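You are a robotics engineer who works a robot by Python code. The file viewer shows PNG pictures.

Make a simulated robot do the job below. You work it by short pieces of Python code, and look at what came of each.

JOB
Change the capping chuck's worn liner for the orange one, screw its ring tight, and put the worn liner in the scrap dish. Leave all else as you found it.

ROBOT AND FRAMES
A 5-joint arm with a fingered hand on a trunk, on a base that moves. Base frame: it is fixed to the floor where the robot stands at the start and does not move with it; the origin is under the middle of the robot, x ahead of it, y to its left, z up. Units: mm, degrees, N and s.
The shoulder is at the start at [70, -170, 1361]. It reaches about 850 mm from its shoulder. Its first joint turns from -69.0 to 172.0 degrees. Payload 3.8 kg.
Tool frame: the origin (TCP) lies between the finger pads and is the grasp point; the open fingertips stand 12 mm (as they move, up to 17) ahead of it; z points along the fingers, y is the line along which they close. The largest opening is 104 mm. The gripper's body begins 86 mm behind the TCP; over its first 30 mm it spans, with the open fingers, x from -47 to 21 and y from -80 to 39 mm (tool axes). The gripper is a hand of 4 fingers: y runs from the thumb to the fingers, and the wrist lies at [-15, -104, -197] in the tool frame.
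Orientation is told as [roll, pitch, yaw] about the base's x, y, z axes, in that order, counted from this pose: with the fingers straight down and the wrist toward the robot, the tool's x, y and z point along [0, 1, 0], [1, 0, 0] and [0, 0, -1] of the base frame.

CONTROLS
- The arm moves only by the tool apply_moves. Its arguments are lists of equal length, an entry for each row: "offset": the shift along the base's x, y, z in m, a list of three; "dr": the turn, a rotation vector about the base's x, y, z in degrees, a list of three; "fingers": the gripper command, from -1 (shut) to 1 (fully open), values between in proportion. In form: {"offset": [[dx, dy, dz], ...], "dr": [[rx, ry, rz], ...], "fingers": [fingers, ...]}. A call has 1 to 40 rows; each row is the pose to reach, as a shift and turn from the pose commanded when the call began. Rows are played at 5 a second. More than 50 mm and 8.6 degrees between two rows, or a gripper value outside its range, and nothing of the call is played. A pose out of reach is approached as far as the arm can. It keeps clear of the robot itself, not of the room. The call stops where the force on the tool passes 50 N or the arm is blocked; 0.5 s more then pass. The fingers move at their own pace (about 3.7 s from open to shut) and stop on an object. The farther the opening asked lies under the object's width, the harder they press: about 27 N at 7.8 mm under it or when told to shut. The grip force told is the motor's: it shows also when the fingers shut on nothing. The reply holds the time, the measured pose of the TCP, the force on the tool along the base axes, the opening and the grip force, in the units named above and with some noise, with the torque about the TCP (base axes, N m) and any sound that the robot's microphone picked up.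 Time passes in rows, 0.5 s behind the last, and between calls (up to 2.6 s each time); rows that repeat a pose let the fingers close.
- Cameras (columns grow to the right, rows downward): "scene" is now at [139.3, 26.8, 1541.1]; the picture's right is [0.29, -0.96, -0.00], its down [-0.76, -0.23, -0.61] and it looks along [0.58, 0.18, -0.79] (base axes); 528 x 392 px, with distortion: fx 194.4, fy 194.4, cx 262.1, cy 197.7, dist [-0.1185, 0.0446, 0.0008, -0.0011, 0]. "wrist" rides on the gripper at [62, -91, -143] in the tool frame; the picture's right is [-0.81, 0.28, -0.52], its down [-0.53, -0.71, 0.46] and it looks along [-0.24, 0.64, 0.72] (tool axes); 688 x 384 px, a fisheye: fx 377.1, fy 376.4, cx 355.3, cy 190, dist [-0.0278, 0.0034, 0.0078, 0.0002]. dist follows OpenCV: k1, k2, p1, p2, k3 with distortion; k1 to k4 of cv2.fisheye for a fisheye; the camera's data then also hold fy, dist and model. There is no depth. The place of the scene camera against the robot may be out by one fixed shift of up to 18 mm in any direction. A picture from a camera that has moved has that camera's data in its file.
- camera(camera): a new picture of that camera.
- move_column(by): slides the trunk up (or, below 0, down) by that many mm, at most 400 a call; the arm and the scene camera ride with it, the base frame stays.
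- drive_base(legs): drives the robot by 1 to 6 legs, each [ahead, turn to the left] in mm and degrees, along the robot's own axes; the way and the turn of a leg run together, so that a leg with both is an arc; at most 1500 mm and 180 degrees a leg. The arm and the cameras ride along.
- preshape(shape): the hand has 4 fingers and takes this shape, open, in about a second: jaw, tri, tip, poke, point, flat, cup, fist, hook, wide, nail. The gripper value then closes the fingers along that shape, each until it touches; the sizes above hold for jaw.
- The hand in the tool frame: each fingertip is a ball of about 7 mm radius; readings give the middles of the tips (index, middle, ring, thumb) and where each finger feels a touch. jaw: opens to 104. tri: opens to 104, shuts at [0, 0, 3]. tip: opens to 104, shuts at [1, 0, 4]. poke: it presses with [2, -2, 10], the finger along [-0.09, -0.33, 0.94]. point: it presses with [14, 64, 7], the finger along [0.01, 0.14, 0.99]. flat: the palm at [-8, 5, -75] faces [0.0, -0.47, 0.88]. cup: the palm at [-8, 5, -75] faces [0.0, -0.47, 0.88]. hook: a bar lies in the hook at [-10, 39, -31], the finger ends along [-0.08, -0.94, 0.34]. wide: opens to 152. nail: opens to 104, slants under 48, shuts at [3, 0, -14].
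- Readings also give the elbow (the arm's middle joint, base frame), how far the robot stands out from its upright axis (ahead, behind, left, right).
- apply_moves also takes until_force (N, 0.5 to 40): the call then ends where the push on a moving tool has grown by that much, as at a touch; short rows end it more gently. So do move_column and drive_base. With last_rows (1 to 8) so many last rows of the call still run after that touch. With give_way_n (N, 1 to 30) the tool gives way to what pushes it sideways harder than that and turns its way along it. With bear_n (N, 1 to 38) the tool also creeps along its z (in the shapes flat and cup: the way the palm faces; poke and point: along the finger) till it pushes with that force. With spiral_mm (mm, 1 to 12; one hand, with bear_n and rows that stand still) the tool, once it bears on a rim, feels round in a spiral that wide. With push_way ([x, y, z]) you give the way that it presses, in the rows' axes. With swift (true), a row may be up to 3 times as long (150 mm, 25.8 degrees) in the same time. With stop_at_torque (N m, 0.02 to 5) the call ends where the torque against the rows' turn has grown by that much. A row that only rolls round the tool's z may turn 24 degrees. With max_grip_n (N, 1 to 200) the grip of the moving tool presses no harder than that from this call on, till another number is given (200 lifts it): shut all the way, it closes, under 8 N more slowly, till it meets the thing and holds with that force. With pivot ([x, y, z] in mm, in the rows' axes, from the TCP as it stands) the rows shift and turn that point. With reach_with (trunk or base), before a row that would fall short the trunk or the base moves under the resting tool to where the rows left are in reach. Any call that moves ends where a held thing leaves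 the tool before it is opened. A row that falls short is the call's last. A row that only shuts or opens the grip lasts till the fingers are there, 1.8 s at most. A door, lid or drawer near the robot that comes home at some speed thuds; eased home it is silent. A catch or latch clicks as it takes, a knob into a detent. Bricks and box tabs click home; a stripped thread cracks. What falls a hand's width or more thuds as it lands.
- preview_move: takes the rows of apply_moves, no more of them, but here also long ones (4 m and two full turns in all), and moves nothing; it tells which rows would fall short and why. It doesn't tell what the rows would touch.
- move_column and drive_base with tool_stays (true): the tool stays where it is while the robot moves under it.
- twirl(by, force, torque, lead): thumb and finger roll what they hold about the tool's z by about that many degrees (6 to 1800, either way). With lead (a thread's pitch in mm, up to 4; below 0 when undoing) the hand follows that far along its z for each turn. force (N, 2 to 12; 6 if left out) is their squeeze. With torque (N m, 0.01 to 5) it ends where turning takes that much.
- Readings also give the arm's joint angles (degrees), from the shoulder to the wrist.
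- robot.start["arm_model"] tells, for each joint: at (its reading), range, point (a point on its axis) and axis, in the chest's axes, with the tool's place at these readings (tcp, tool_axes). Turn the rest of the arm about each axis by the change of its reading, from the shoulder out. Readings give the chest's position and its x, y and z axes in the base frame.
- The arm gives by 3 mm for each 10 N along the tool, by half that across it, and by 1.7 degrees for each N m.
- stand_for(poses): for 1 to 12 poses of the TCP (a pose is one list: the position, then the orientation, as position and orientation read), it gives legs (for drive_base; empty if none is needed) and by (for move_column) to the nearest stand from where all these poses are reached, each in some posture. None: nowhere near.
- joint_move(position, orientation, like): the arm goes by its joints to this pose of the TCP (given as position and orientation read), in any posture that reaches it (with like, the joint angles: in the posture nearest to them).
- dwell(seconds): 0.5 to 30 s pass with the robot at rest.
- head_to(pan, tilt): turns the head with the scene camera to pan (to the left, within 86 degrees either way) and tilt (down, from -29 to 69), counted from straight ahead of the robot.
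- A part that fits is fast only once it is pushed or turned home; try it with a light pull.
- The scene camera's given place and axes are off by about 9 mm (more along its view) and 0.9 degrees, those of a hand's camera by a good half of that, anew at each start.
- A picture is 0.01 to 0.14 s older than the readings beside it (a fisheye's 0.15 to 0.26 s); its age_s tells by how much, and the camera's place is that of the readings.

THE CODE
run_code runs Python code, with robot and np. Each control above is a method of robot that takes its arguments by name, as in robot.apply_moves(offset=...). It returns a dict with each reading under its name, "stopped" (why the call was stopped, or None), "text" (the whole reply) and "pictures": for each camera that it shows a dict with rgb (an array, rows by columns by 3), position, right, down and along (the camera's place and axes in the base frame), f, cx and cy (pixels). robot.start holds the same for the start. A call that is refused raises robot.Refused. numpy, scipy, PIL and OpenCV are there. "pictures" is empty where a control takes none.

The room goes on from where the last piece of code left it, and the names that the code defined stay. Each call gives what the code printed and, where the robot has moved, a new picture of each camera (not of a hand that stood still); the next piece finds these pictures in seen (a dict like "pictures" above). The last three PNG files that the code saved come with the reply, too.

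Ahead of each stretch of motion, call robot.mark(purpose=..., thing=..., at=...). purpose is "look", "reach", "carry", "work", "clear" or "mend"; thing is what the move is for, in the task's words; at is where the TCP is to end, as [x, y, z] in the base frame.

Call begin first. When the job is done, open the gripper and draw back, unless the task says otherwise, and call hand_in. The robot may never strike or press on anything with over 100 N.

Request:
begin()

```text
The code runs in /workdir/runs/start0.
time_s: 0.0
position: [402.6, -269.9, 1028.2]
orientation: [0.0, 0.1, 0.0]
wrist_force: [0.7, -0.8, 0.1]
moment: [0.0, 0.01, 0.05]
gripper_width: 103.6
finger_force: 0.0
shape: jaw
fingertips: [[5.9, 58.4, 2.8], [-11.3, 59.2, 4.1], [-28.6, 59.1, 0.3], [0.5, -58.8, 2.0]]
joint angles: [-53.0, 131.6, 0.0, 136.6, 0.0, -46.6, 131.6]
elbow: [267.1, -422.5, 1474.9]
trunk travel left (down, up): [-813.0, 127.0]
robot x, y, heading: [1.0, 1.3, 0.2]
stands out: [480.0, 272.0, 309.0, 503.0]
chest position: [0.6, -0.2, 1361.1]
chest axes: [[1.0, 0.0, 0.0], [0.0, 1.0, 0.0002], [0.0, -0.0002, 1.0]]
head pan, tilt: [16.9, 52.5]
at 0 s; pictures: scene, wrist
```

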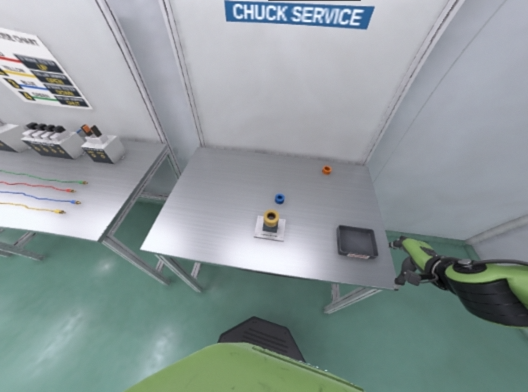

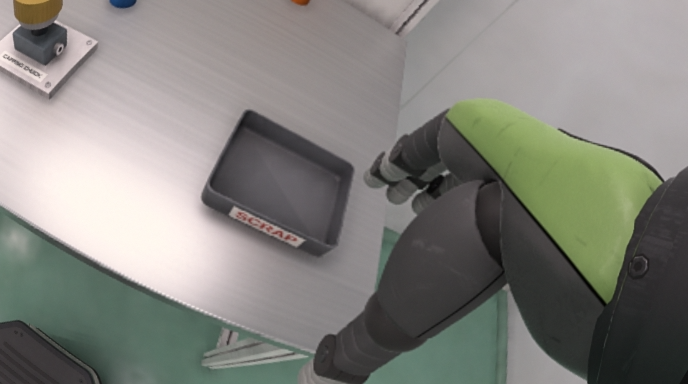

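```python
from PIL import Image
import cv2, json
s=robot.start
print({k:v for k,v in s.items() if k not in('pictures','text')})
for k,p in s['pictures'].items():
    print(k,{a:b for a,b in p.items() if a!='rgb'})
def crop(p,box,sc,name):
    im=Image.fromarray(np.asarray(p['rgb'] if isinstance(p,dict) else p).astype(np.uint8)).crop(box)
    im=im.resize((im.width*sc,im.height*sc),Image.BICUBIC); im.save(name)
crop(s['pictures']['scene'],(230,150,400,280),6,'a.png')
crop(s['pictures']['wrist'],(0,0,160,120),6,'b.png')
```

```text
{'stopped': None, 'time_s': 0.0, 'position': [402.6, -269.9, 1028.2], 'orientation': [0.0, 0.1, 0.0], 'wrist_force': [0.7, -0.8, 0.1], 'moment': [0.0, 0.01, 0.05], 'gripper_width': 103.6, 'finger_force': 0.0, 'shape': 'jaw', 'fingertips': [[5.9, 58.4, 2.8], [-11.3, 59.2, 4.1], [-28.6, 59.1, 0.3], [0.5, -58.8, 2.0]], 'joint angles': [-53.0, 131.6, 0.0, 136.6, 0.0, -46.6, 131.6], 'elbow': [267.1, -422.5, 1474.9], 'trunk travel left (down, up)': [-813.0, 127.0], 'robot x, y, heading': [1.0, 1.3, 0.2], 'stands out': [480.0, 272.0, 309.0, 503.0], 'chest position': [0.6, -0.2, 1361.1], 'chest axes': [[1.0, 0.0, 0.0], [0.0, 1.0, 0.0002], [0.0, -0.0002, 1.0]], 'head pan, tilt': [16.9, 52.5], 'arm_model': {'at': [-53.01, 131.6, 0.0, 136.57, 0.0, -46.57, 131.6], 'range': [[-66.0, 170.0], [-23.0, 147.0], [0.0, 0.0], [2.0, 144.0], [0.0, 0.0], [-115.0, 115.0], [-172.0, 172.0]], 'point': [[69.9, -100.1, 0.1], [69.9, -169.3, 0.1], [124.0, -245.4, 40.8], [267.8, -423.1, 112.1], [294.2, -389.1, 26.9], [299.7, -284.5, -134.8], [332.8, -284.5, -178.8]], 'axis': [[0.0, -1.0, 0.0002], [-0.6017, 0.0002, 0.7987], [0.0, 0.0, 0.0], [0.5972, 0.6641, 0.4498], [0.0, 0.0, 0.0], [0.5972, 0.6641, 0.4498], [0.6017, -0.0002, -0.7987]], 'slides': [False, False, False, False, False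, False, False], 'tcp': [404.1, -269.5, -332.1], 'tool_axes': [[0.0, 1.0, -0.0002], [1.0, 0.0, -0.0001], [-0.0001, -0.0002, -1.0]]}}
scene {'position': array([ 139.3,   26.8, 1541.1]), 'right': array([ 2.907e-01, -9.568e-01, -2.000e-04]), 'down': array([-0.7596, -0.2307, -0.6081]), 'along': array([ 0.5818,  0.177 , -0.7938]), 'f': 194.4, 'cx': 262.1, 'cy': 197.7, 'fy': 194.4, 'dist': array([-0.1185,  0.0446,  0.0008, -0.0011,  0.    ]), 'model': 'radial', 'age_s': 0.022}
wrist {'position': array([ 313.2, -207.8, 1171.5]), 'right': array([ 0.2755, -0.8109,  0.5163]), 'down': array([-0.7132, -0.5325, -0.4558]), 'along': array([ 0.6446, -0.2426, -0.7251]), 'f': 377.1, 'cx': 355.3, 'cy': 190.0, 'fy': 376.4, 'dist': array([-0.0278,  0.0034,  0.0078,  0.0002]), 'model': 'fisheye', 'age_s': 0.208}
at 0 s; pictures: a.png, b.png
```

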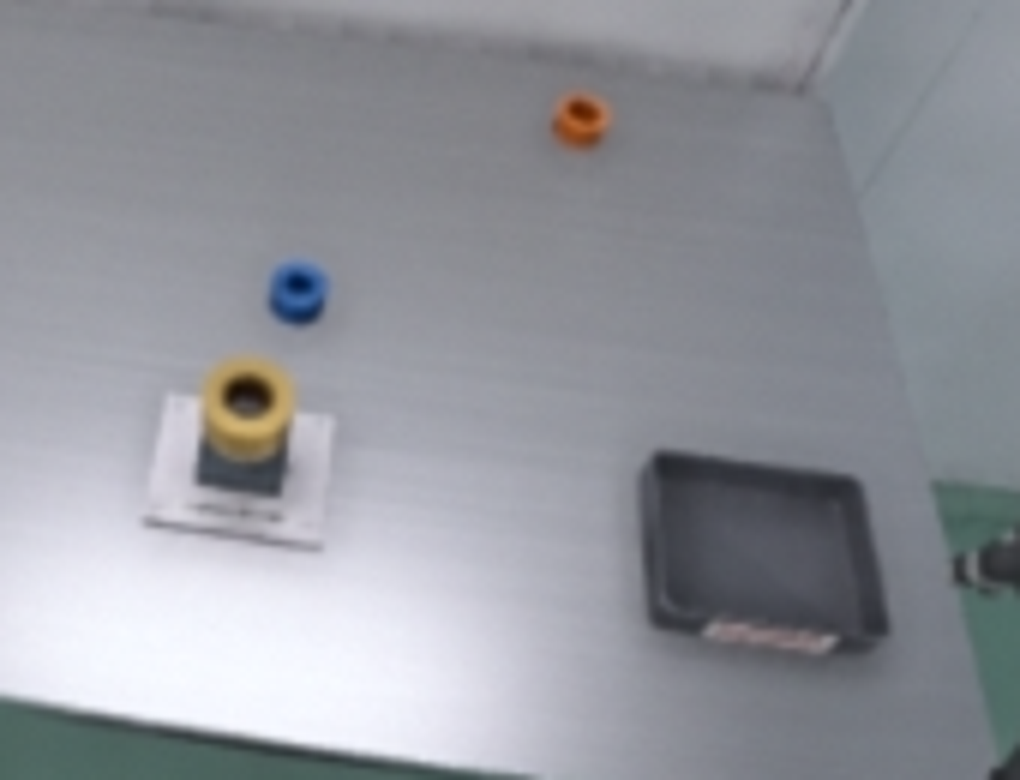

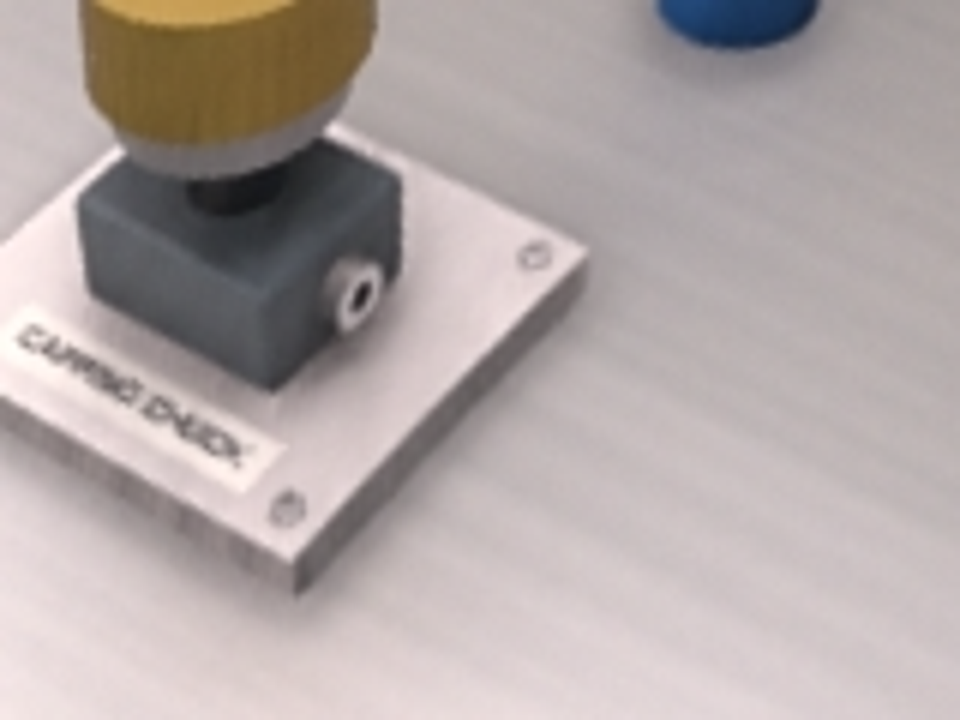

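```python
def Kof(p): return np.array([[p['f'],0,p['cx']],[0,p.get('fy',p['f']),p['cy']],[0,0,1.]])
def Rof(p): return np.array([p['right'],p['down'],p['along']],float).T
def ray(p,uv):
    pt=np.array(uv,float).reshape(1,1,2)
    if p['model']=='fisheye': n=cv2.fisheye.undistortPoints(pt,Kof(p),np.array(p['dist'],float))
    else: n=cv2.undistortPointsIter(pt,Kof(p),np.array(p['dist'],float),None,None,(cv2.TERM_CRITERIA_COUNT,100,0))
    d=Rof(p)@np.array([n[0,0,0],n[0,0,1],1]); return np.array(p['position'],float),d/np.linalg.norm(d)
def proj(p,X):
    X=np.atleast_2d(np.array(X,float)); c=(X-np.array(p['position']))@Rof(p)
    if p['model']=='fisheye': u,_=cv2.fisheye.projectPoints(c.reshape(-1,1,3),np.zeros(3),np.zeros(3),Kof(p),np.array(p['dist'],float))
    else: u,_=cv2.projectPoints(c,np.zeros(3),np.zeros(3),Kof(p),np.array(p['dist'],float))
    return u.reshape(-1,2)
def onz(p,uv,z):
    o,d=ray(p,uv); return o+d*(z-o[2])/d[2]
def tri(obs):
    A=np.zeros((3,3));b=np.zeros(3);rs=[ray(p,uv) for p,uv in obs]
    for o,d in rs:
        M=np.eye(3)-np.outer(d,d);A+=M;b+=M@o
    X=np.linalg.solve(A,b)
    return X.round(1),[round(float(np.linalg.norm(np.cross(X-o,d))),1) for o,d in rs]
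S0=s['pictures']['scene'];W0=s['pictures']['wrist']
def a(u,v): return (230+(u+.5)/6-.5,150+(v+.5)/6-.5)
def b(u,v): return ((u+.5)/6-.5,(v+.5)/6-.5)
print('plate near right',tri([(S0,a(322,541)),(W0,b(295,562))]))
print('plate far right',tri([(S0,a(333,416)),(W0,b(589,248))]))
print('dish far left',tri([(S0,a(655,453)),(W0,(247,110))]))
print('dish far right',tri([(S0,a(862,478)),(W0,(354,166))]))
print('dish near right',tri([(S0,a(888,632)),(W0,(333,249))]))
print('dish near left',tri([(S0,a(660,612)),(W0,(205,190))]))
print('table far right',tri([(S0,a(820,95)),(W0,(403,38))]))
Image.fromarray(S0['rgb']).resize((1584,1176),Image.BICUBIC).save('a.png')
Image.fromarray(W0['rgb']).resize((1376,768),Image.BICUBIC).save('b.png')
```

```text
plate near right (array([483.8,  43.4, 835. ]), [2.5, 2.5])
plate far right (array([578.9,  57.5, 837.7]), [3.3, 3.3])
dish far left (array([ 594. , -159.8,  865.1]), [2.1, 2.1])
dish far right (array([ 605.6, -294.8,  874.9]), [0.5, 0.5])
dish near right (array([ 500.4, -309. ,  870.7]), [0.1, 0.1])
dish near left (array([ 487.3, -173.7,  853.9]), [3.2, 3.2])
table far right (array([1032.6, -296. ,  838.1]), [0.7, 0.7])
at 0 s; pictures: a.png, b.png
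```

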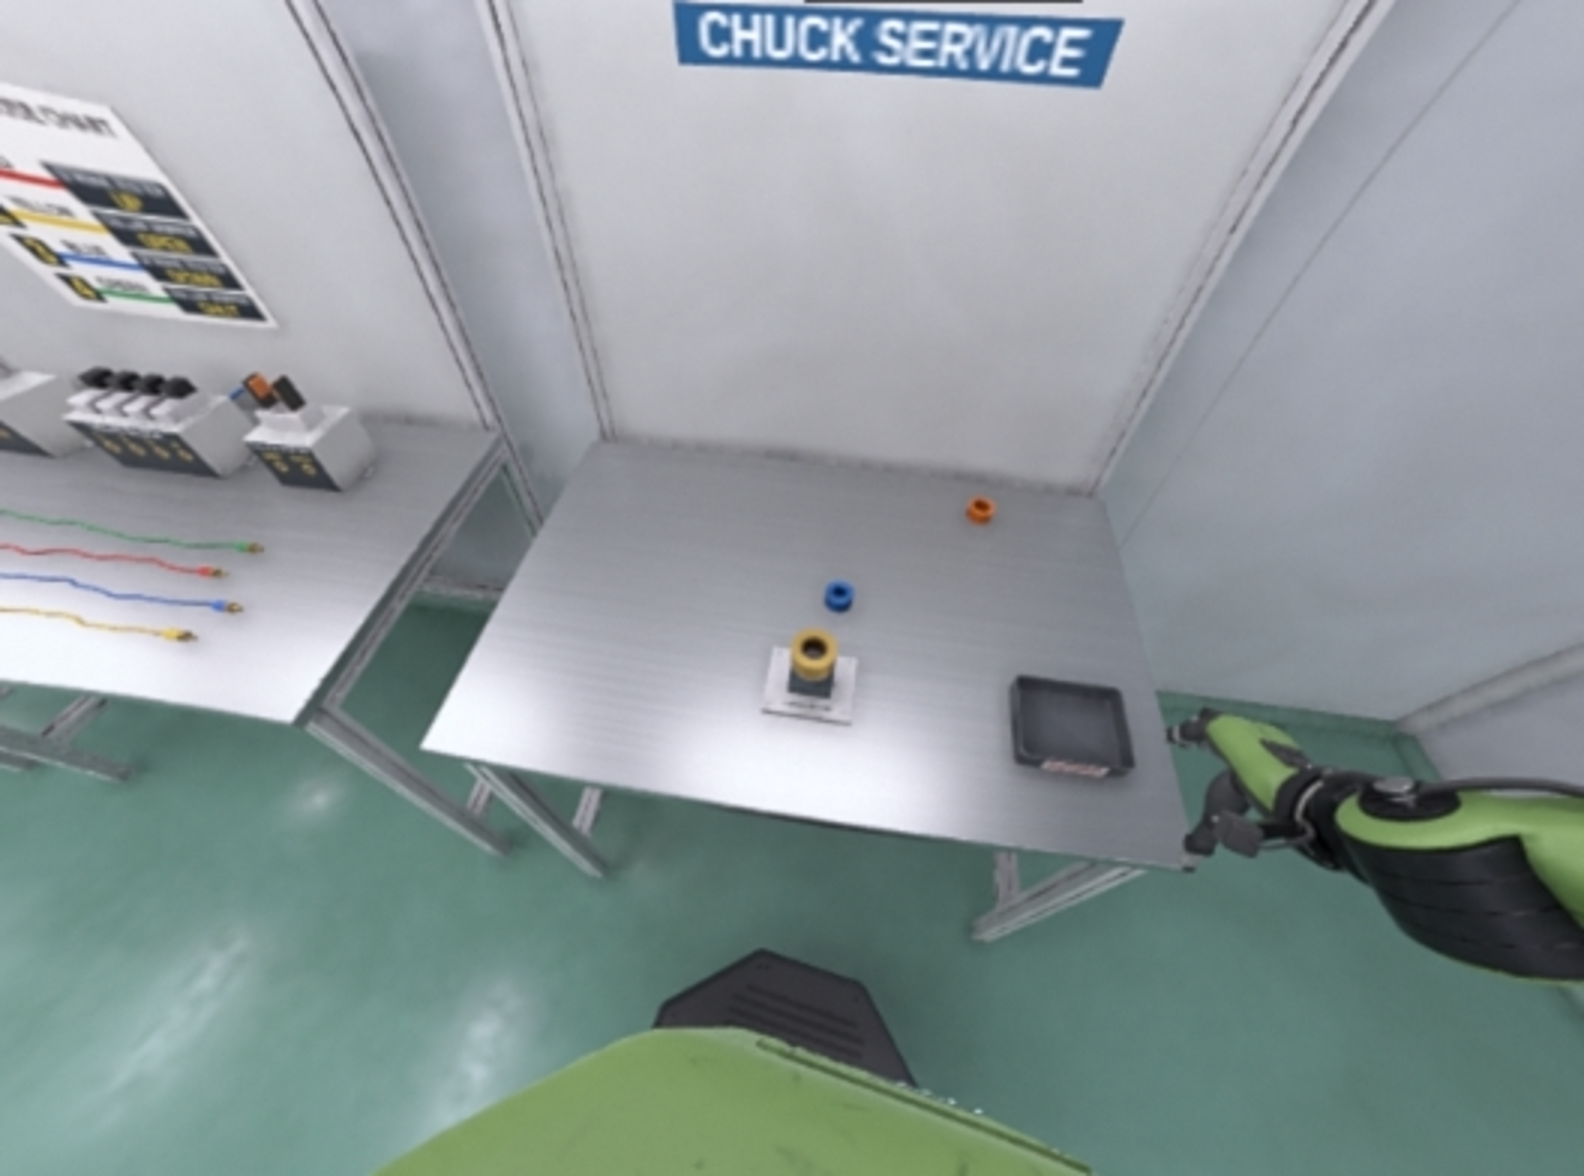

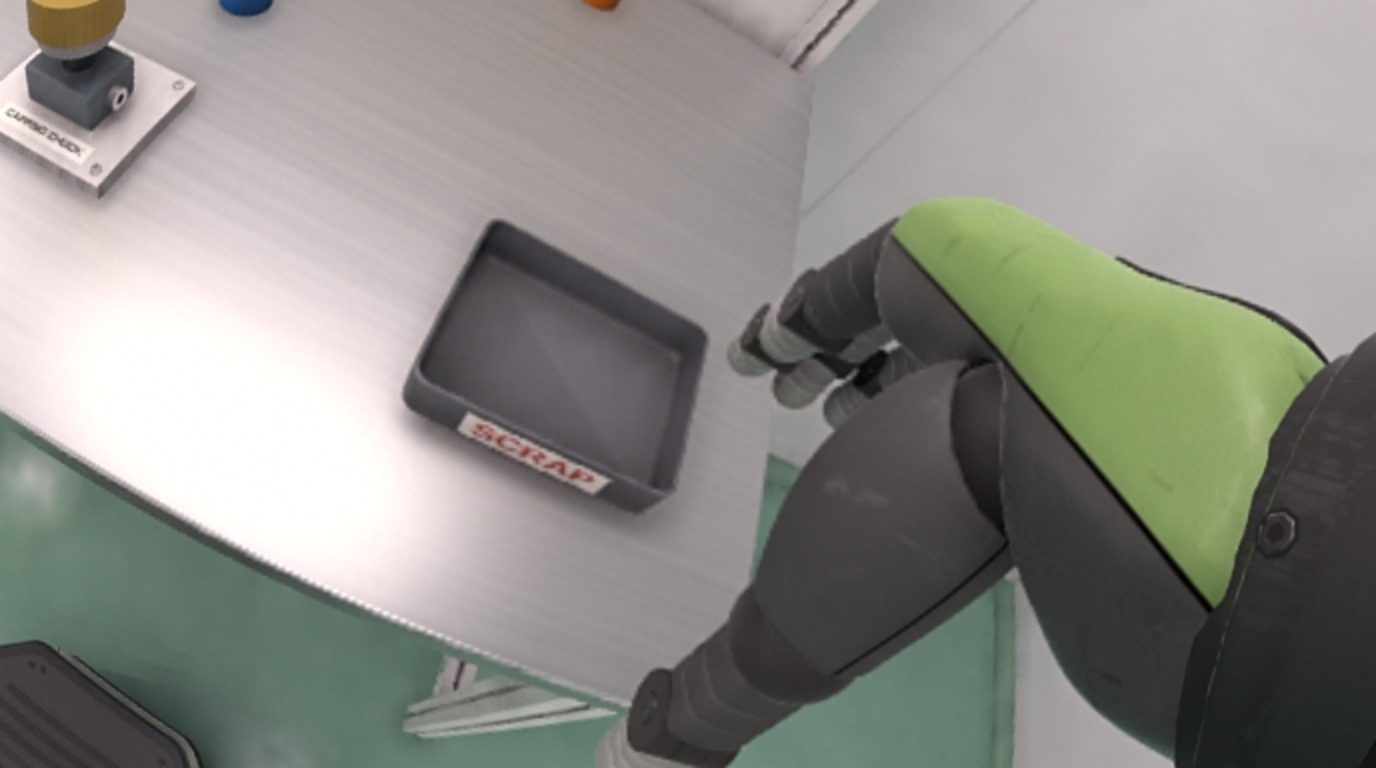

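```python
for nm,uv,z in [('ring top',a(248,395),915),('blue top',a(298,283),850),('orange top',a(582,110),850),('tbl NL',(423/3,745/3),830),('tbl NR',(1192/3,868/3),830),('tbl FL',(600/3,440/3),830),('tbl FR',(1100/3,495/3),830),('ringL',a(202,395),915),('ringR',a(294,400),915),('blueL',a(269,288),850),('blueR',a(328,290),850)]:
    print(nm,onz(S0,uv,z).round(1))
print(onz(W0,(0,206),830),onz(W0,(310,352),830))
for pose in ([535,105,910,0,0,0],[535,105,910,0,0,30],[535,105,910,0,0,60],[535,105,910,0,0,-30],[950,-80,845,0,0,0],[545,-235,870,0,0,0]):
    r=robot.stand_for(poses=[pose]); print(pose,r['text'])
```

```text
ring top [526.8 109.7 915. ]
blue top [673.4 108.6 850. ]
orange top [928.5 -81.8 850. ]
tbl NL [276.4 574.1 830. ]
tbl NR [ 407.6 -395.8  830. ]
tbl FL [917.8 647.1 830. ]
tbl FR [1046.5 -301.5  830. ]
ringL [518.4 137.6 915. ]
ringR [531.7  80.9 915. ]
blueL [662.5 128.3 850. ]
blueR [673.5  85.5 850. ]
[360.55785525  -6.56171895 830.        ] [ 407.67569637 -338.72044882  830.        ]
[535, 105, 910, 0, 0, 0] legs: [[0.0, 71.6], [237.2, 0.0], [0.0, -56.6]]
by: 0.0
[535, 105, 910, 0, 0, 30] legs: [[0.0, 45.0], [-106.1, 0.0], [0.0, -15.0]]
by: -100.0
[535, 105, 910, 0, 0, 60] legs: [[0.0, 45.0], [106.1, 0.0], [0.0, -15.0]]
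by: -200.0
[535, 105, 910, 0, 0, -30] legs: None
by: None
[950, -80, 845, 0, 0, 0] legs: [[0.0, 14.0], [309.2, 0.0], [0.0, -14.0]]
by: -200.0
[545, -235, 870, 0, 0, 0] legs: [[0.0, -90.0], [75.0, 0.0], [0.0, 90.0]]
by: 0.0
at 0 s; pictures: scene, wrist
```

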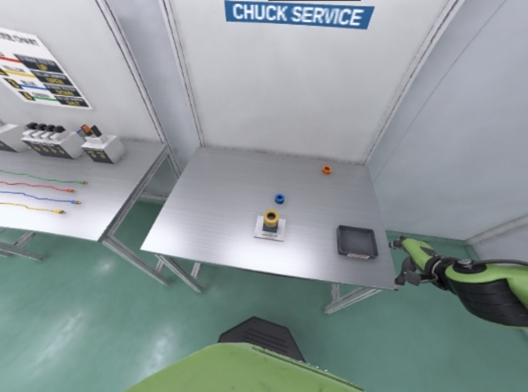

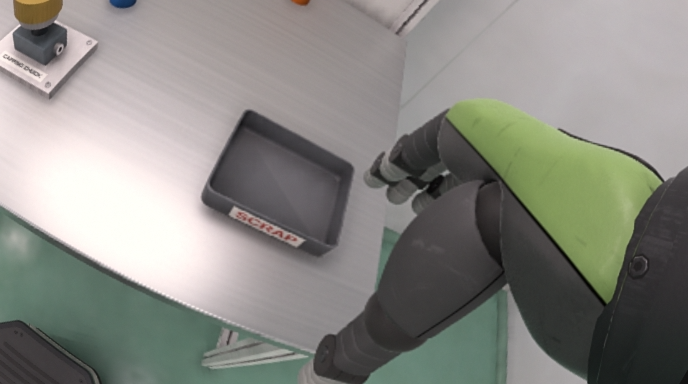

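```python
from scipy.spatial.transform import Rotation as Rot
from scipy.optimize import least_squares
AM=s['arm_model']; J=[0,1,3,5,6]
P_=np.array(AM['point']);A_=np.array(AM['axis']);Q0=np.array(AM['at']);RG=np.array(AM['range'])
R0=np.array([[0,1,0],[1,0,0],[0,0,-1.]]).T
def rod(ax,deg):
    t=np.radians(deg);ax=ax/np.linalg.norm(ax);K=np.array([[0,-ax[2],ax[1]],[ax[2],0,-ax[0]],[-ax[1],ax[0],0]]);return np.eye(3)+np.sin(t)*K+(1-np.cos(t))*K@K
def fk(q5,pts=False):
    R=np.eye(3);t=np.zeros(3);out=[]
    for j,q in zip(J,q5):
        out.append(R@P_[j]+t)
        r=rod(A_[j],q-Q0[j]); t=t+R@(P_[j]-r@P_[j]); R=R@r
    p=R@np.array(AM['tcp'])+t; Rt=R@np.array(AM['tool_axes']).T
    return (p,Rt,out) if pts else (p,Rt)
def Rrpy(o): return Rot.from_euler('xyz',o,degrees=True).as_matrix()@R0
def rpy(R): return Rot.from_matrix(R@R0.T).as_euler('xyz',degrees=True)
def ik(pos,R,base=(0,0,0),q0=None,n=12):
    Rb=rod(np.array([0,0,1.]),base[2]); pl=Rb.T@(np.array(pos,float)-[base[0],base[1],0]); Rl=Rb.T@R
    def f(q):
        p,Rt=fk(q); return np.r_[(p-pl)[:2],300*Rot.from_matrix(Rt@Rl.T).as_rotvec()]
    sols=[];rng=np.random.default_rng(0)
    starts=[np.clip(q0,RG[J,0]+.01,RG[J,1]-.01)] if q0 is not None else [rng.uniform(RG[J,0],RG[J,1]) for _ in range(n)]
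    for q in starts:
        r=least_squares(f,q,bounds=(RG[J,0],RG[J,1]),max_nfev=60)
        if np.linalg.norm(r.fun)<1 and not any(np.abs(r.x-x[0]).max()<2 for x in sols):
            sols.append((r.x.round(1),round(pl[2]-fk(r.x)[0][2])))
    return sols
import time;t=time.time()
for nm,pos in [('chuck',[530,108,905]),('dish',[545,-235,870]),('orange',[930,-82,845])]:
    for yaw in range(-30,151,15):
        print(nm,yaw,[(list(q),h) for q,h in ik(pos,Rrpy([0,0,yaw]),n=8)].__repr__().replace('np.float64',''))
print(time.time()-t)
```

```text
chuck -30 []
chuck -15 []
chuck 0 []
chuck 15 []
chuck 30 []
chuck 45 []
chuck 60 []
chuck 75 []
chuck 90 []
chuck 105 []
chuck 120 []
chuck 135 []
chuck 150 []
dish -30 []
dish -15 [([(12.0), (9.8), (101.5), (-77.7), (16.1)], 1303)]
dish 0 []
dish 15 []
dish 30 []
dish 45 []
dish 60 []
dish 75 []
dish 90 []
dish 105 []
dish 120 []
dish 135 []
dish 150 []
orange -30 []
orange -15 []
orange 0 []
orange 15 []
orange 30 []
orange 45 []
orange 60 []
orange 75 []
orange 90 []
orange 105 []
orange 120 []
orange 135 []
orange 150 []
9.92374300956726
at 0 s; pictures: none, as the robot has not moved
```

```python
def downsol(q0,q1,q3):
    # choose q5 so that axis 6 is 37 deg off the vertical, q6 so tool z is down
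    R=rod(A_[0],q0-Q0[0])@rod(A_[1],q1-Q0[1])@rod(A_[3],q3-Q0[3])
    n=R@A_[5];a6=R@A_[6];c=np.cross(n,a6)
    am=np.hypot(a6[2],c[2]);out=[]
    if am<0.7987: return out
    ph=np.arctan2(c[2],a6[2])
    for sg in(1,-1):
        d=np.degrees(ph+sg*np.arccos(-0.7987/am));q5=(Q0[5]+d+180)%360-180
        if abs(q5)>115: continue
        R2=R@rod(A_[5],d);ax=R2@A_[6];z=R2@np.array([0,0,-1.]);zt=np.array([0,0,-1.])
        u=z-ax*(z@ax);v=zt-ax*(zt@ax)
        q6=(Q0[6]+np.degrees(np.arctan2(np.cross(u,v)@ax,u@v))+180)%360-180
        if abs(q6)>172: continue
        q=[q0,q1,q3,q5,q6];p,Rt=fk(q);out.append(q+list(p)+[rpy(Rt)[2],sg])
    return out
rng=np.random.default_rng(1);D=[]
for i in range(40000):
    D+=downsol(rng.uniform(-66,170),rng.uniform(-23,147),rng.uniform(2,144))
D=np.array(D);print(D.shape)
import colorsys
from PIL import ImageDraw
im=Image.new('RGB',(1800,900),'white');dr=ImageDraw.Draw(im)
for k,sg in enumerate((1,-1)):
    for g in range(-900,901,100):
        dr.line([(k*900+450-g/2,0),(k*900+450-g/2,900)],fill=(0,0,0) if g==0 else (220,220,220));dr.line([(k*900,550-g/2),(k*900+900,550-g/2)],fill=(0,0,0) if g==0 else (220,220,220))
    for d in D[D[:,9]==sg][:3000]:
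        u=k*900+450-d[6]/2;v=550-d[5]/2;y=np.radians(d[8])
        c=tuple(int(255*x) for x in colorsys.hsv_to_rgb(np.clip((d[7]+900)/1100,0,.9),1,.85))
        dr.line([(u,v),(u-10*np.sin(y),v-10*np.cos(y))],fill=c);dr.ellipse([u-1,v-1,u+1,v+1],fill=c)
im.save('a.png')
```

```text
(24703, 10)
at 0 s; pictures: a.png
```

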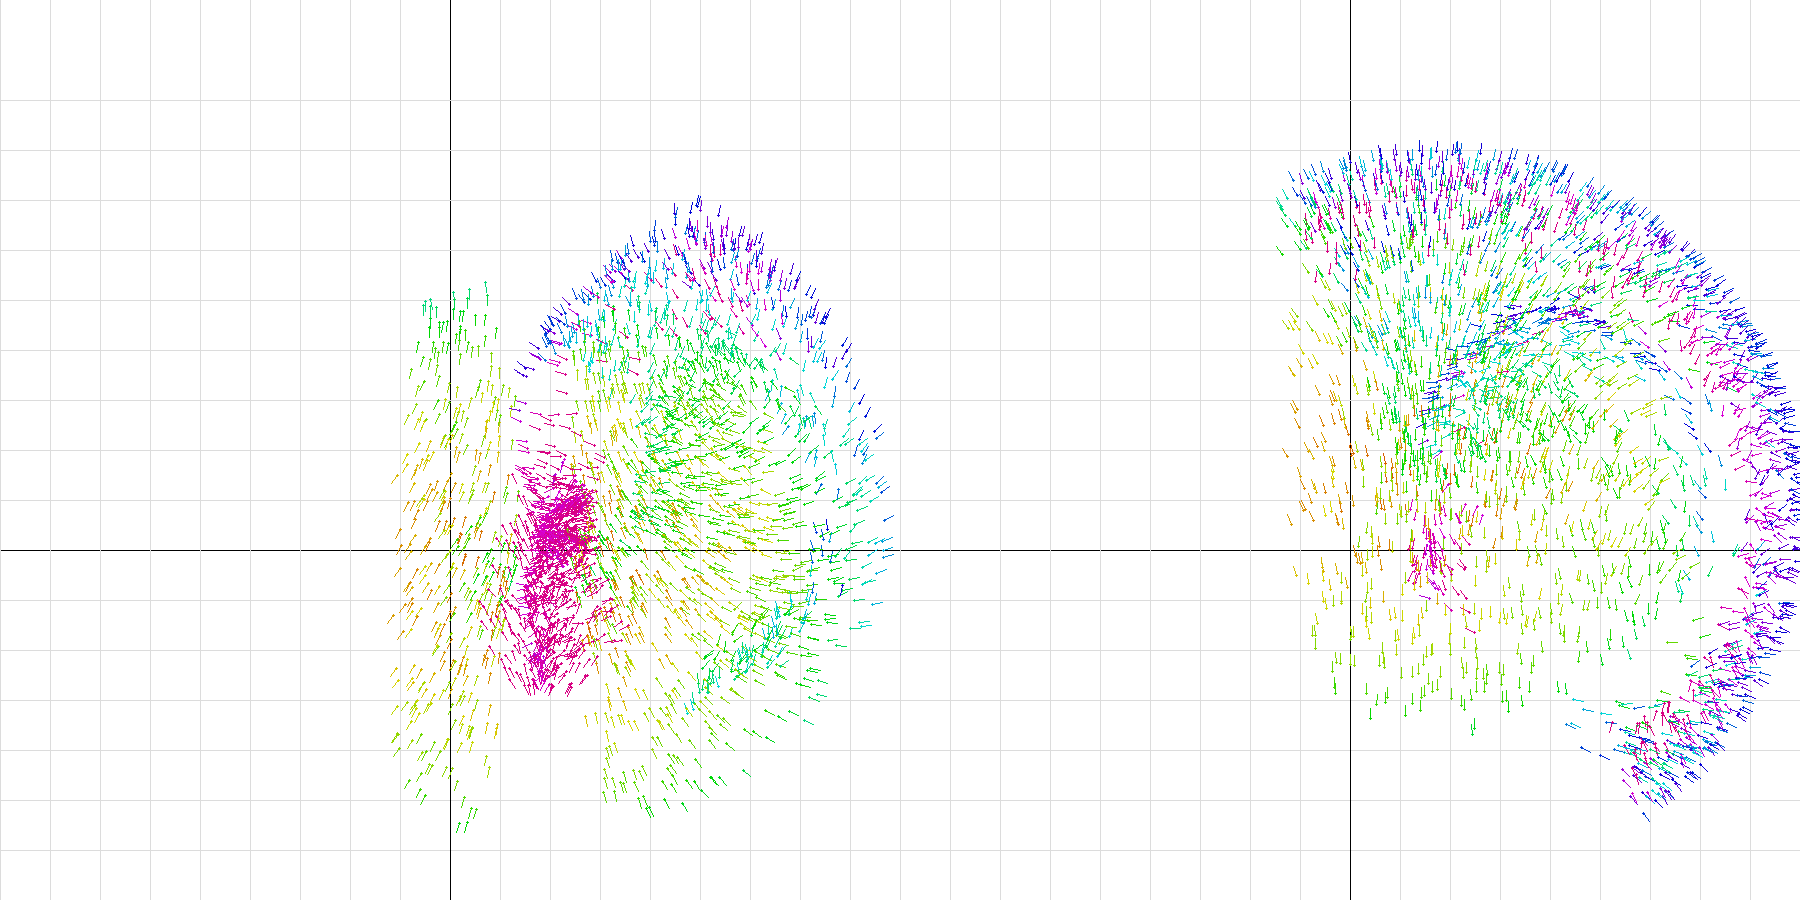

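```python
# analytic-ish continuation: vectorised sampling
def rodv(ax,deg):
    return Rot.from_rotvec(np.radians(deg)[:,None]*(ax/np.linalg.norm(ax))).as_matrix()
def fkv(Q):
    n=len(Q);R=np.tile(np.eye(3),(n,1,1));t=np.zeros((n,3));Rs=[];ps=[]
    for k,j in enumerate(J):
        ps.append(R@P_[j]+t)
        r=rodv(A_[j],Q[:,k]-Q0[j]);t=t+np.einsum('nij,nj->ni',R,P_[j]-r@P_[j]);R=R@r;Rs.append(R)
    return R@np.array(AM['tcp'])+t,R,Rs,ps
N=1500000;rng=np.random.default_rng(2);DD=[]
for sg in(1,-1):
  for rep in range(3):
    n_=N//3
    Q=np.c_[rng.uniform(-66,120,n_),rng.uniform(-23,147,n_),rng.uniform(2,144,n_),np.full(n_,Q0[5]),np.full(n_,Q0[6])]
    _,R,_,_=fkv(Q);n=R@A_[5];a6=R@A_[6];c=np.cross(n,a6);am=np.hypot(a6[:,2],c[:,2]);ph=np.arctan2(c[:,2],a6[:,2])
    Q[:,3]=(Q0[5]+np.degrees(ph+sg*np.arccos(np.clip(-0.7987/am,-1,1)))+180)%360-180
    Q=Q[(am>.7987)&(abs(Q[:,3])<115)]
    _,R,_,_=fkv(Q);ax=R@A_[6];z=-R[:,:,2];zt=np.array([0,0,-1.])
    u=z-ax*(z*ax).sum(1)[:,None];v=zt-ax*(ax@zt)[:,None]
    Q[:,4]=(Q0[6]+np.degrees(np.arctan2((np.cross(u,v)*ax).sum(1),(u*v).sum(1)))+180)%360-180
    Q=Q[abs(Q[:,4])<172];p,R,_,ps=fkv(Q)
    DD.append(np.c_[Q,p,np.degrees(np.arctan2(R[:,1,0],R[:,0,0])),np.full(len(Q),sg)])
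DD=np.vstack(DD);print(DD.shape)
xs=[750,650,550,500,450,400,350];ys=[100,0,-100,-200,-300,-400,-500,-600]
im=Image.new('RGB',(220*len(ys),160*len(xs)),'white');dr=ImageDraw.Draw(im)
for i,x in enumerate(xs):
    for k,y in enumerate(ys):
        m=DD[(abs(DD[:,5]-x)<8)&(abs(DD[:,6]-y)<8)];u0=k*220;v0=i*160
        for yy in range(-90,121,30): dr.line([(u0+95+yy,v0),(u0+95+yy,v0+160)],fill=(150,150,150) if yy==0 else (230,230,230))
        for zz in range(0,801,100): dr.line([(u0,v0+zz/5),(u0+220,v0+zz/5)],fill=(230,230,230))
        dr.rectangle([u0,v0,u0+220,v0+160],outline='black');dr.text((u0+3,v0+145),f'{x},{y}',fill='black')
        for d in m:
            if -95<d[8]<125 and -800<d[7]<0:
                u=u0+95+d[8];v=v0-d[7]/5;dr.ellipse([u-1,v-1,u+1,v+1],fill='red' if d[9]>0 else 'blue')
im.save('a.png')
```

```text
(1036847, 10)
at 0 s; pictures: a.png
```

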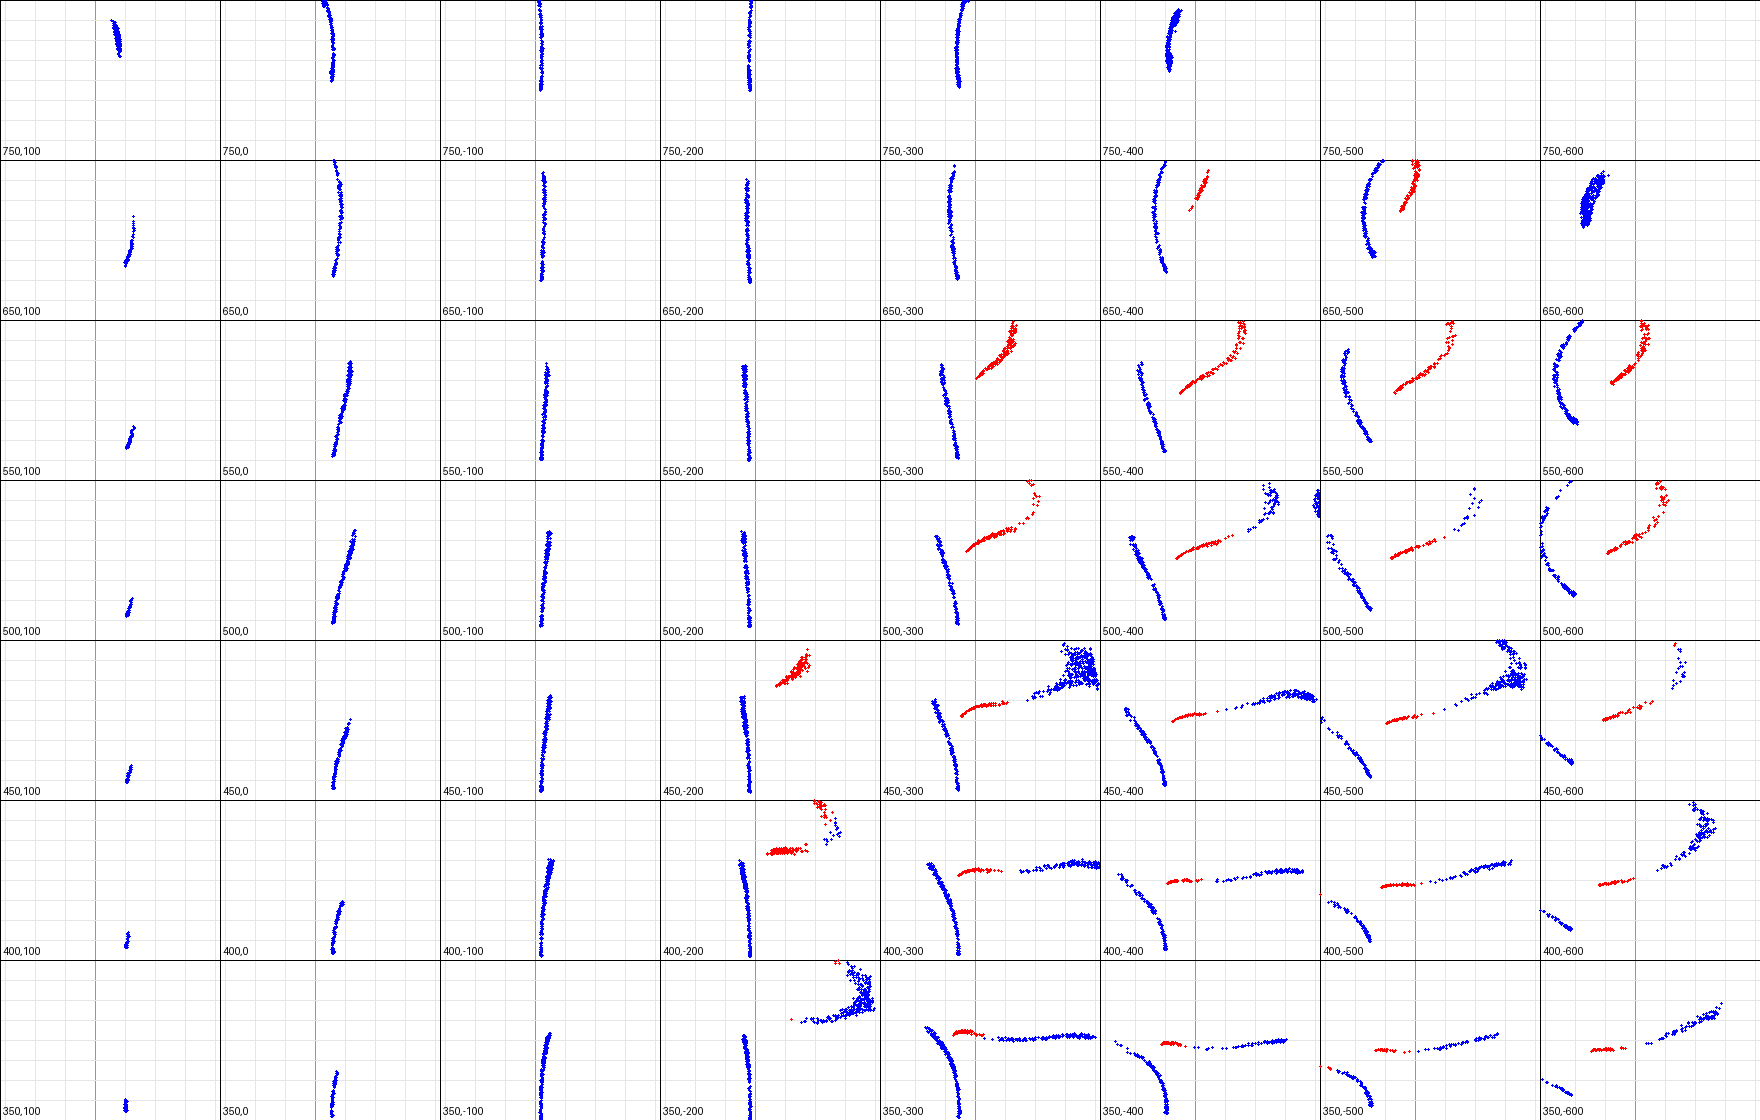

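```python
r=robot.preview_move(offset=[[0,0,-.01*i] for i in range(1,21)],dr=[[0,0,0]]*20,fingers=[1]*20);print({k:v for k,v in r.items() if k!='pictures'})
r=robot.preview_move(offset=[[0,0,.01*i] for i in range(1,21)],dr=[[0,0,0]]*20,fingers=[1]*20);print(r['text'])
r=robot.preview_move(offset=[[0,0,0] for i in range(1,21)],dr=[[0,0,7*i] for i in range(1,21)],fingers=[1]*20);print(r['text'])
r=robot.preview_move(offset=[[0,-.02*i,0] for i in range(1,21)],dr=[[0,0,0] for i in range(1,21)],fingers=[1]*20);print(r['text'])
for z in(0,150,250):
    print(z,[onz(S0,(u/3,v/3),z).round() for u,v in[(763,950),(860,985),(665,1003),(915,1080)]])
print('legs',[onz(S0,(u/3,v/3),0).round() for u,v in[(600,877),(980,938),(505,857),(425,590),(1393,722)]])
print('chest',[onz(S0,(u/3,v/3),1400).round() for u,v in[(650,1033),(770,1040),(915,1088),(370,1175)]])
print(tri([(S0,(860/3,985/3)),(W0,(20,321))]))
```

```text
{'stopped': None, 'text': "would fall short: row 1, 2, 3, 4, 5, 6, 7, 8, 9, 10, 11, 12, 13, 14, 15, 16, 17, 18, 19, 20 (row 1: the arm can't take that pose from this posture; short by 8.0 mm and 0.0 degrees; the last pose is in reach with the trunk moved by -200.0 mm; with reach_with the robot looks for a place from which the rows are in reach)\nfingertips at the last pose, as now bent (base frame): [[462.0, -264.0, 825.0], [463.0, -281.0, 824.0], [463.0, -298.0, 828.0], [345.0, -270.0, 826.0]]", 'would fall short': "row 1, 2, 3, 4, 5, 6, 7, 8, 9, 10, 11, 12, 13, 14, 15, 16, 17, 18, 19, 20 (row 1: the arm can't take that pose from this posture; short by 8.0 mm and 0.0 degrees; the last pose is in reach with the trunk moved by -200.0 mm; with reach_with the robot looks for a place from which the rows are in reach)", 'fingertips at the last pose, as now bent (base frame)':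 [[462.0, -264.0, 825.0], [463.0, -281.0, 824.0], [463.0, -298.0, 828.0], [345.0, -270.0, 826.0]]}
would fall short: row 1, 2, 3, 4, 5, 6, 7, 8, 9, 10, 11, 12, 13, 14, 15, 16, 17, 18, 19, 20 (row 1: the arm can't take that pose from this posture; short by 9.0 mm and 0.0 degrees; no clear posture reaches the last pose from here; with reach_with the robot looks for a place from which the rows are in reach)
fingertips at the last pose, as now bent (base frame): [[462.0, -264.0, 1225.0], [463.0, -281.0, 1224.0], [463.0, -298.0, 1228.0], [345.0, -270.0, 1226.0]]
would fall short: row 8, 9, 10, 11, 12, 13, 14, 15, 16, 17, 18, 19, 20 (row 8: the arm can't take that pose from this posture; short by 2.0 mm and 4.0 degrees; no clear posture reaches the last pose from here; with reach_with the robot looks for a place from which the rows are in reach)
fingertips at the last pose, as now bent (base frame): [[356.0, -237.0, 1025.0], [366.0, -223.0, 1024.0], [377.0, -210.0, 1028.0], [449.0, -308.0, 1026.0]]
would fall short: row 1, 2, 3, 4, 5, 6, 7, 8, 9, 10, 11, 12, 13, 14, 15, 16, 17, 18, 19, 20 (row 1: the arm can't take that pose from this posture; short by 16.0 mm and 0.0 degrees; another posture of the arm reaches the last pose; with reach_with the robot looks for a place from which the rows are in reach)
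fingertips at the last pose, as now bent (base frame): [[462.0, -664.0, 1025.0], [463.0, -681.0, 1024.0], [463.0, -698.0, 1028.0], [345.0, -670.0, 1026.0]]
0 [array([252., 117.,   0.]), array([ 246., -116.,    0.]), array([ 83., 293.,   0.]), array([ 106., -269.,    0.])]
150 [array([241., 109., 150.]), array([ 235., -102.,  150.]), array([ 89., 267., 150.]), array([ 109., -240.,  150.])]
250 [array([233., 103., 250.]), array([229., -93., 250.]), array([ 92., 250., 250.]), array([ 111., -221.,  250.])]
legs [array([283., 555.,   0.]), array([ 418., -369.,    0.]), array([247., 811.,   0.]), array([ 917., 1578.,    0.]), array([ 1336., -1552.,     0.])]
chest [array([ 128.,   52., 1400.]), array([ 135.,   29., 1400.]), array([ 1.35e+02, -1.00e+00,  1.40e+03]), array([  95.,   91., 1400.])]
(array([239.9, -43.1, 658.2]), [41.3, 41.3])
at 0 s; pictures: scene, wrist
```

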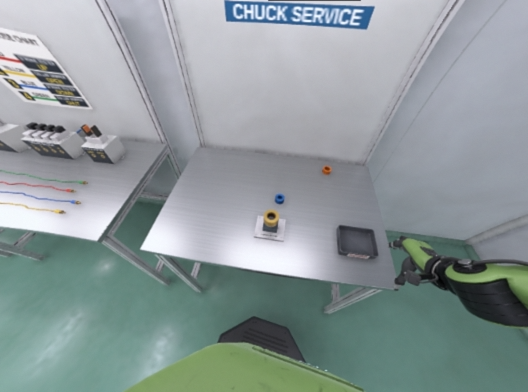

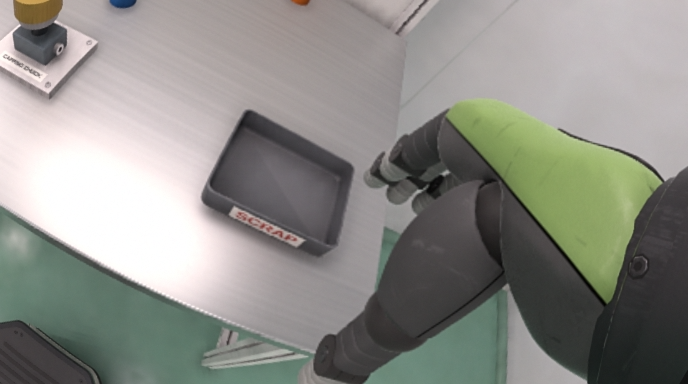

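```python
def zsolve(x,y,yaw,q,tilt=None):
    Rl=Rrpy([0,0,yaw]) if tilt is None else tilt
    q=np.array(q,float)
    def f(q):
        p,Rt=fk(q);E=Rt@Rl.T;return np.array([p[0]-x,p[1]-y,150*(E[2,1]-E[1,2]),150*(E[0,2]-E[2,0]),150*(E[1,0]-E[0,1])])
    r=least_squares(f,q,method='lm',max_nfev=200)
    return r.x,fk(r.x)[0][2],np.linalg.norm(r.fun)
def inlim(q,m=1): return bool(np.all(q>RG[J,0]+m) and np.all(q<RG[J,1]-m))
def goto(x,y,yaw,frm=(404,-270,0),q=None,n=6):
    q=Q0[J] if q is None else q
    for t in np.linspace(0,1,n+1)[1:]:
        c=np.array(frm)*(1-t)+np.array([x,y,yaw])*t;q,z,e=zsolve(*c,q)
    return q,z,e
for x,y in [(404,-270),(330,-300),(370,-300),(400,-300),(330,-350),(370,-350),(400,-350),(280,-350),(280,-400),(330,-400),(370,-400),(250,-450),(300,-450),(350,-450)]:
    q,z,e=goto(x,y,0);q0=q;out={}
    for rngy in (range(0,121,10),range(-10,-51,-10)):
        q=q0
        for yaw in rngy:
            q,z,e=zsolve(x,y,yaw,q);out[yaw]=(f'{z:.0f}' if inlim(q) and e<.5 else f'({z:.0f})')
    print(x,y,' '.join(out[k] for k in sorted(out)),q0.round())
```

```text
404 -270 (-531) (-515) (-509) (-508) -355 -332 -329 -332 -334 -334 -331 -324 -314 -302 -289 -278 -272 -277 [-53. 131. 137. -47. 131.]
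330 -300 (-452) (-452) (-455) (-359) -362 -379 -395 -405 -411 -412 -412 -409 -405 -402 -399 -398 (-402) (-410) [-53.  96. 139. -49.  96.]
370 -300 (-497) (-490) (-489) (-380) -358 -361 -370 -378 -383 -384 -382 -378 -372 -366 -361 -358 -361 -370 [-53. 112. 136. -46. 112.]
400 -300 (-530) (-517) (-513) (-404) -359 -351 -353 -358 -360 -359 -355 -349 -340 -331 -323 -318 -318 -328 [-53. 121. 132. -42. 121.]
330 -350 (-479) (-479) (-394) -395 -411 -425 -434 -438 -438 -436 -432 -427 -422 -418 (-416) (-418) (-423) (-434) [-53.  86. 126. -36.  86.]
370 -350 (-515) (-509) (-424) -389 -389 -397 -405 -409 -410 -408 -403 -397 -391 -385 -381 -381 (-386) (-398) [-53. 100. 126. -36. 100.]
400 -350 (-542) (-532) (-468) -393 -380 -381 -385 -387 -387 -383 -377 -369 -361 -353 -347 -346 -351 (-364) [-53. 110. 124. -33. 110.]
280 -350 -418 -429 (-427) -502 -474 -474 -474 -473 -470 -466 -462 -457 (-453) (-450) (-449) (-451) (-457) (-466) [-53.  67. 122. -32.  67.]
280 -400 -472 -464 (-512) -507 -502 -499 -495 -490 -484 -478 -471 -464 (-459) (-455) (-454) (-457) (-463) (-474) [-53.  68. 111. -21.  68.]
330 -400 (-507) (-435) -420 -433 -447 -455 -458 -457 -453 -448 -441 -434 -428 (-424) (-422) (-424) (-430) (-443) [-53.  83. 115. -25.  83.]
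370 -400 (-536) (-515) (-418) -411 -417 -424 -428 -428 -425 -419 -412 -404 -396 -390 -387 (-388) (-395) (-409) [-53.  95. 115. -25.  95.]
250 -450 (-636) (-737) -702 -564 -545 -534 -523 -513 -503 -494 -484 (-476) (-470) (-466) (-465) (-468) (-475) (-486) [-53.  64.  98.  -8.  64.]
300 -450 (-460) -452 -476 -490 -495 -494 -490 -484 -476 -467 -458 -450 (-443) (-438) (-437) (-439) (-447) (-460) [-53.  75. 103. -13.  75.]
350 -450 (-544) (-446) -436 -443 -451 -454 -454 -450 -443 -435 -425 -416 -407 -401 (-399) (-401) (-409) (-423) [-53.  87. 105. -15.  87.]
at 0 s; pictures: none, as the robot has not moved
```

```python
def loc(P,base):
    return (rod(np.array([0,0,1.]),-base[2])@np.array([P[0]-base[0],P[1]-base[1],0]))[:2]
CH=np.array([530,108.]);OR=np.array([930,-82.]);DI=np.array([547,-232.])
cands=[]
for c in[(400,-330),(370,-300)]:
  for h in(52,60,66,72):
    v=rod(np.array([0,0,1.]),h)@np.array([*c,0.]);cands.append((CH[0]-v[0],CH[1]-v[1],h))
im=Image.new('RGB',(220*len(cands),200*4),'white');dr=ImageDraw.Draw(im)
for k,bs in enumerate(cands):
    print(np.round(bs),'leg',loc((418,-369),bs).round())
    for i,P in enumerate([CH,(600,-20),DI,OR]):
        x,y=loc(P,bs);m=DD[(abs(DD[:,5]-x)<8)&(abs(DD[:,6]-y)<8)];u0=k*220;v0=i*200
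        for yy in range(-90,91,30): dr.line([(u0+110+yy,v0),(u0+110+yy,v0+200)],fill=(150,150,150) if yy==0 else (230,230,230))
        for zz in range(0,801,100): dr.line([(u0,v0+zz/4),(u0+220,v0+zz/4)],fill=(230,230,230))
        dr.rectangle([u0,v0,u0+220,v0+200],outline='black');dr.text((u0+3,v0+185),f'{x:.0f},{y:.0f}',fill='black')
        for d in m:
            if -110<d[8]<110 and -800<d[7]<0:
                u=u0+110+d[8];v=v0-d[7]/4;dr.ellipse([u-1,v-1,u+1,v+1],fill='red' if d[9]>0 else 'blue')
im.save('a.png')
```

```text
[24. -4. 52.] leg [ -45. -535.]
[ 44. -73.  60.] leg [ -69. -472.]
[  66. -123.   66.] leg [ -81. -422.]
[  93. -170.   72.] leg [ -88. -371.]
[66.  1. 52.] leg [ -75. -505.]
[ 85. -62.  60.] leg [ -99. -442.]
[ 105. -108.   66.] leg [-111. -392.]
[ 130. -151.   72.] leg [-118. -341.]
at 0 s; pictures: a.png
```

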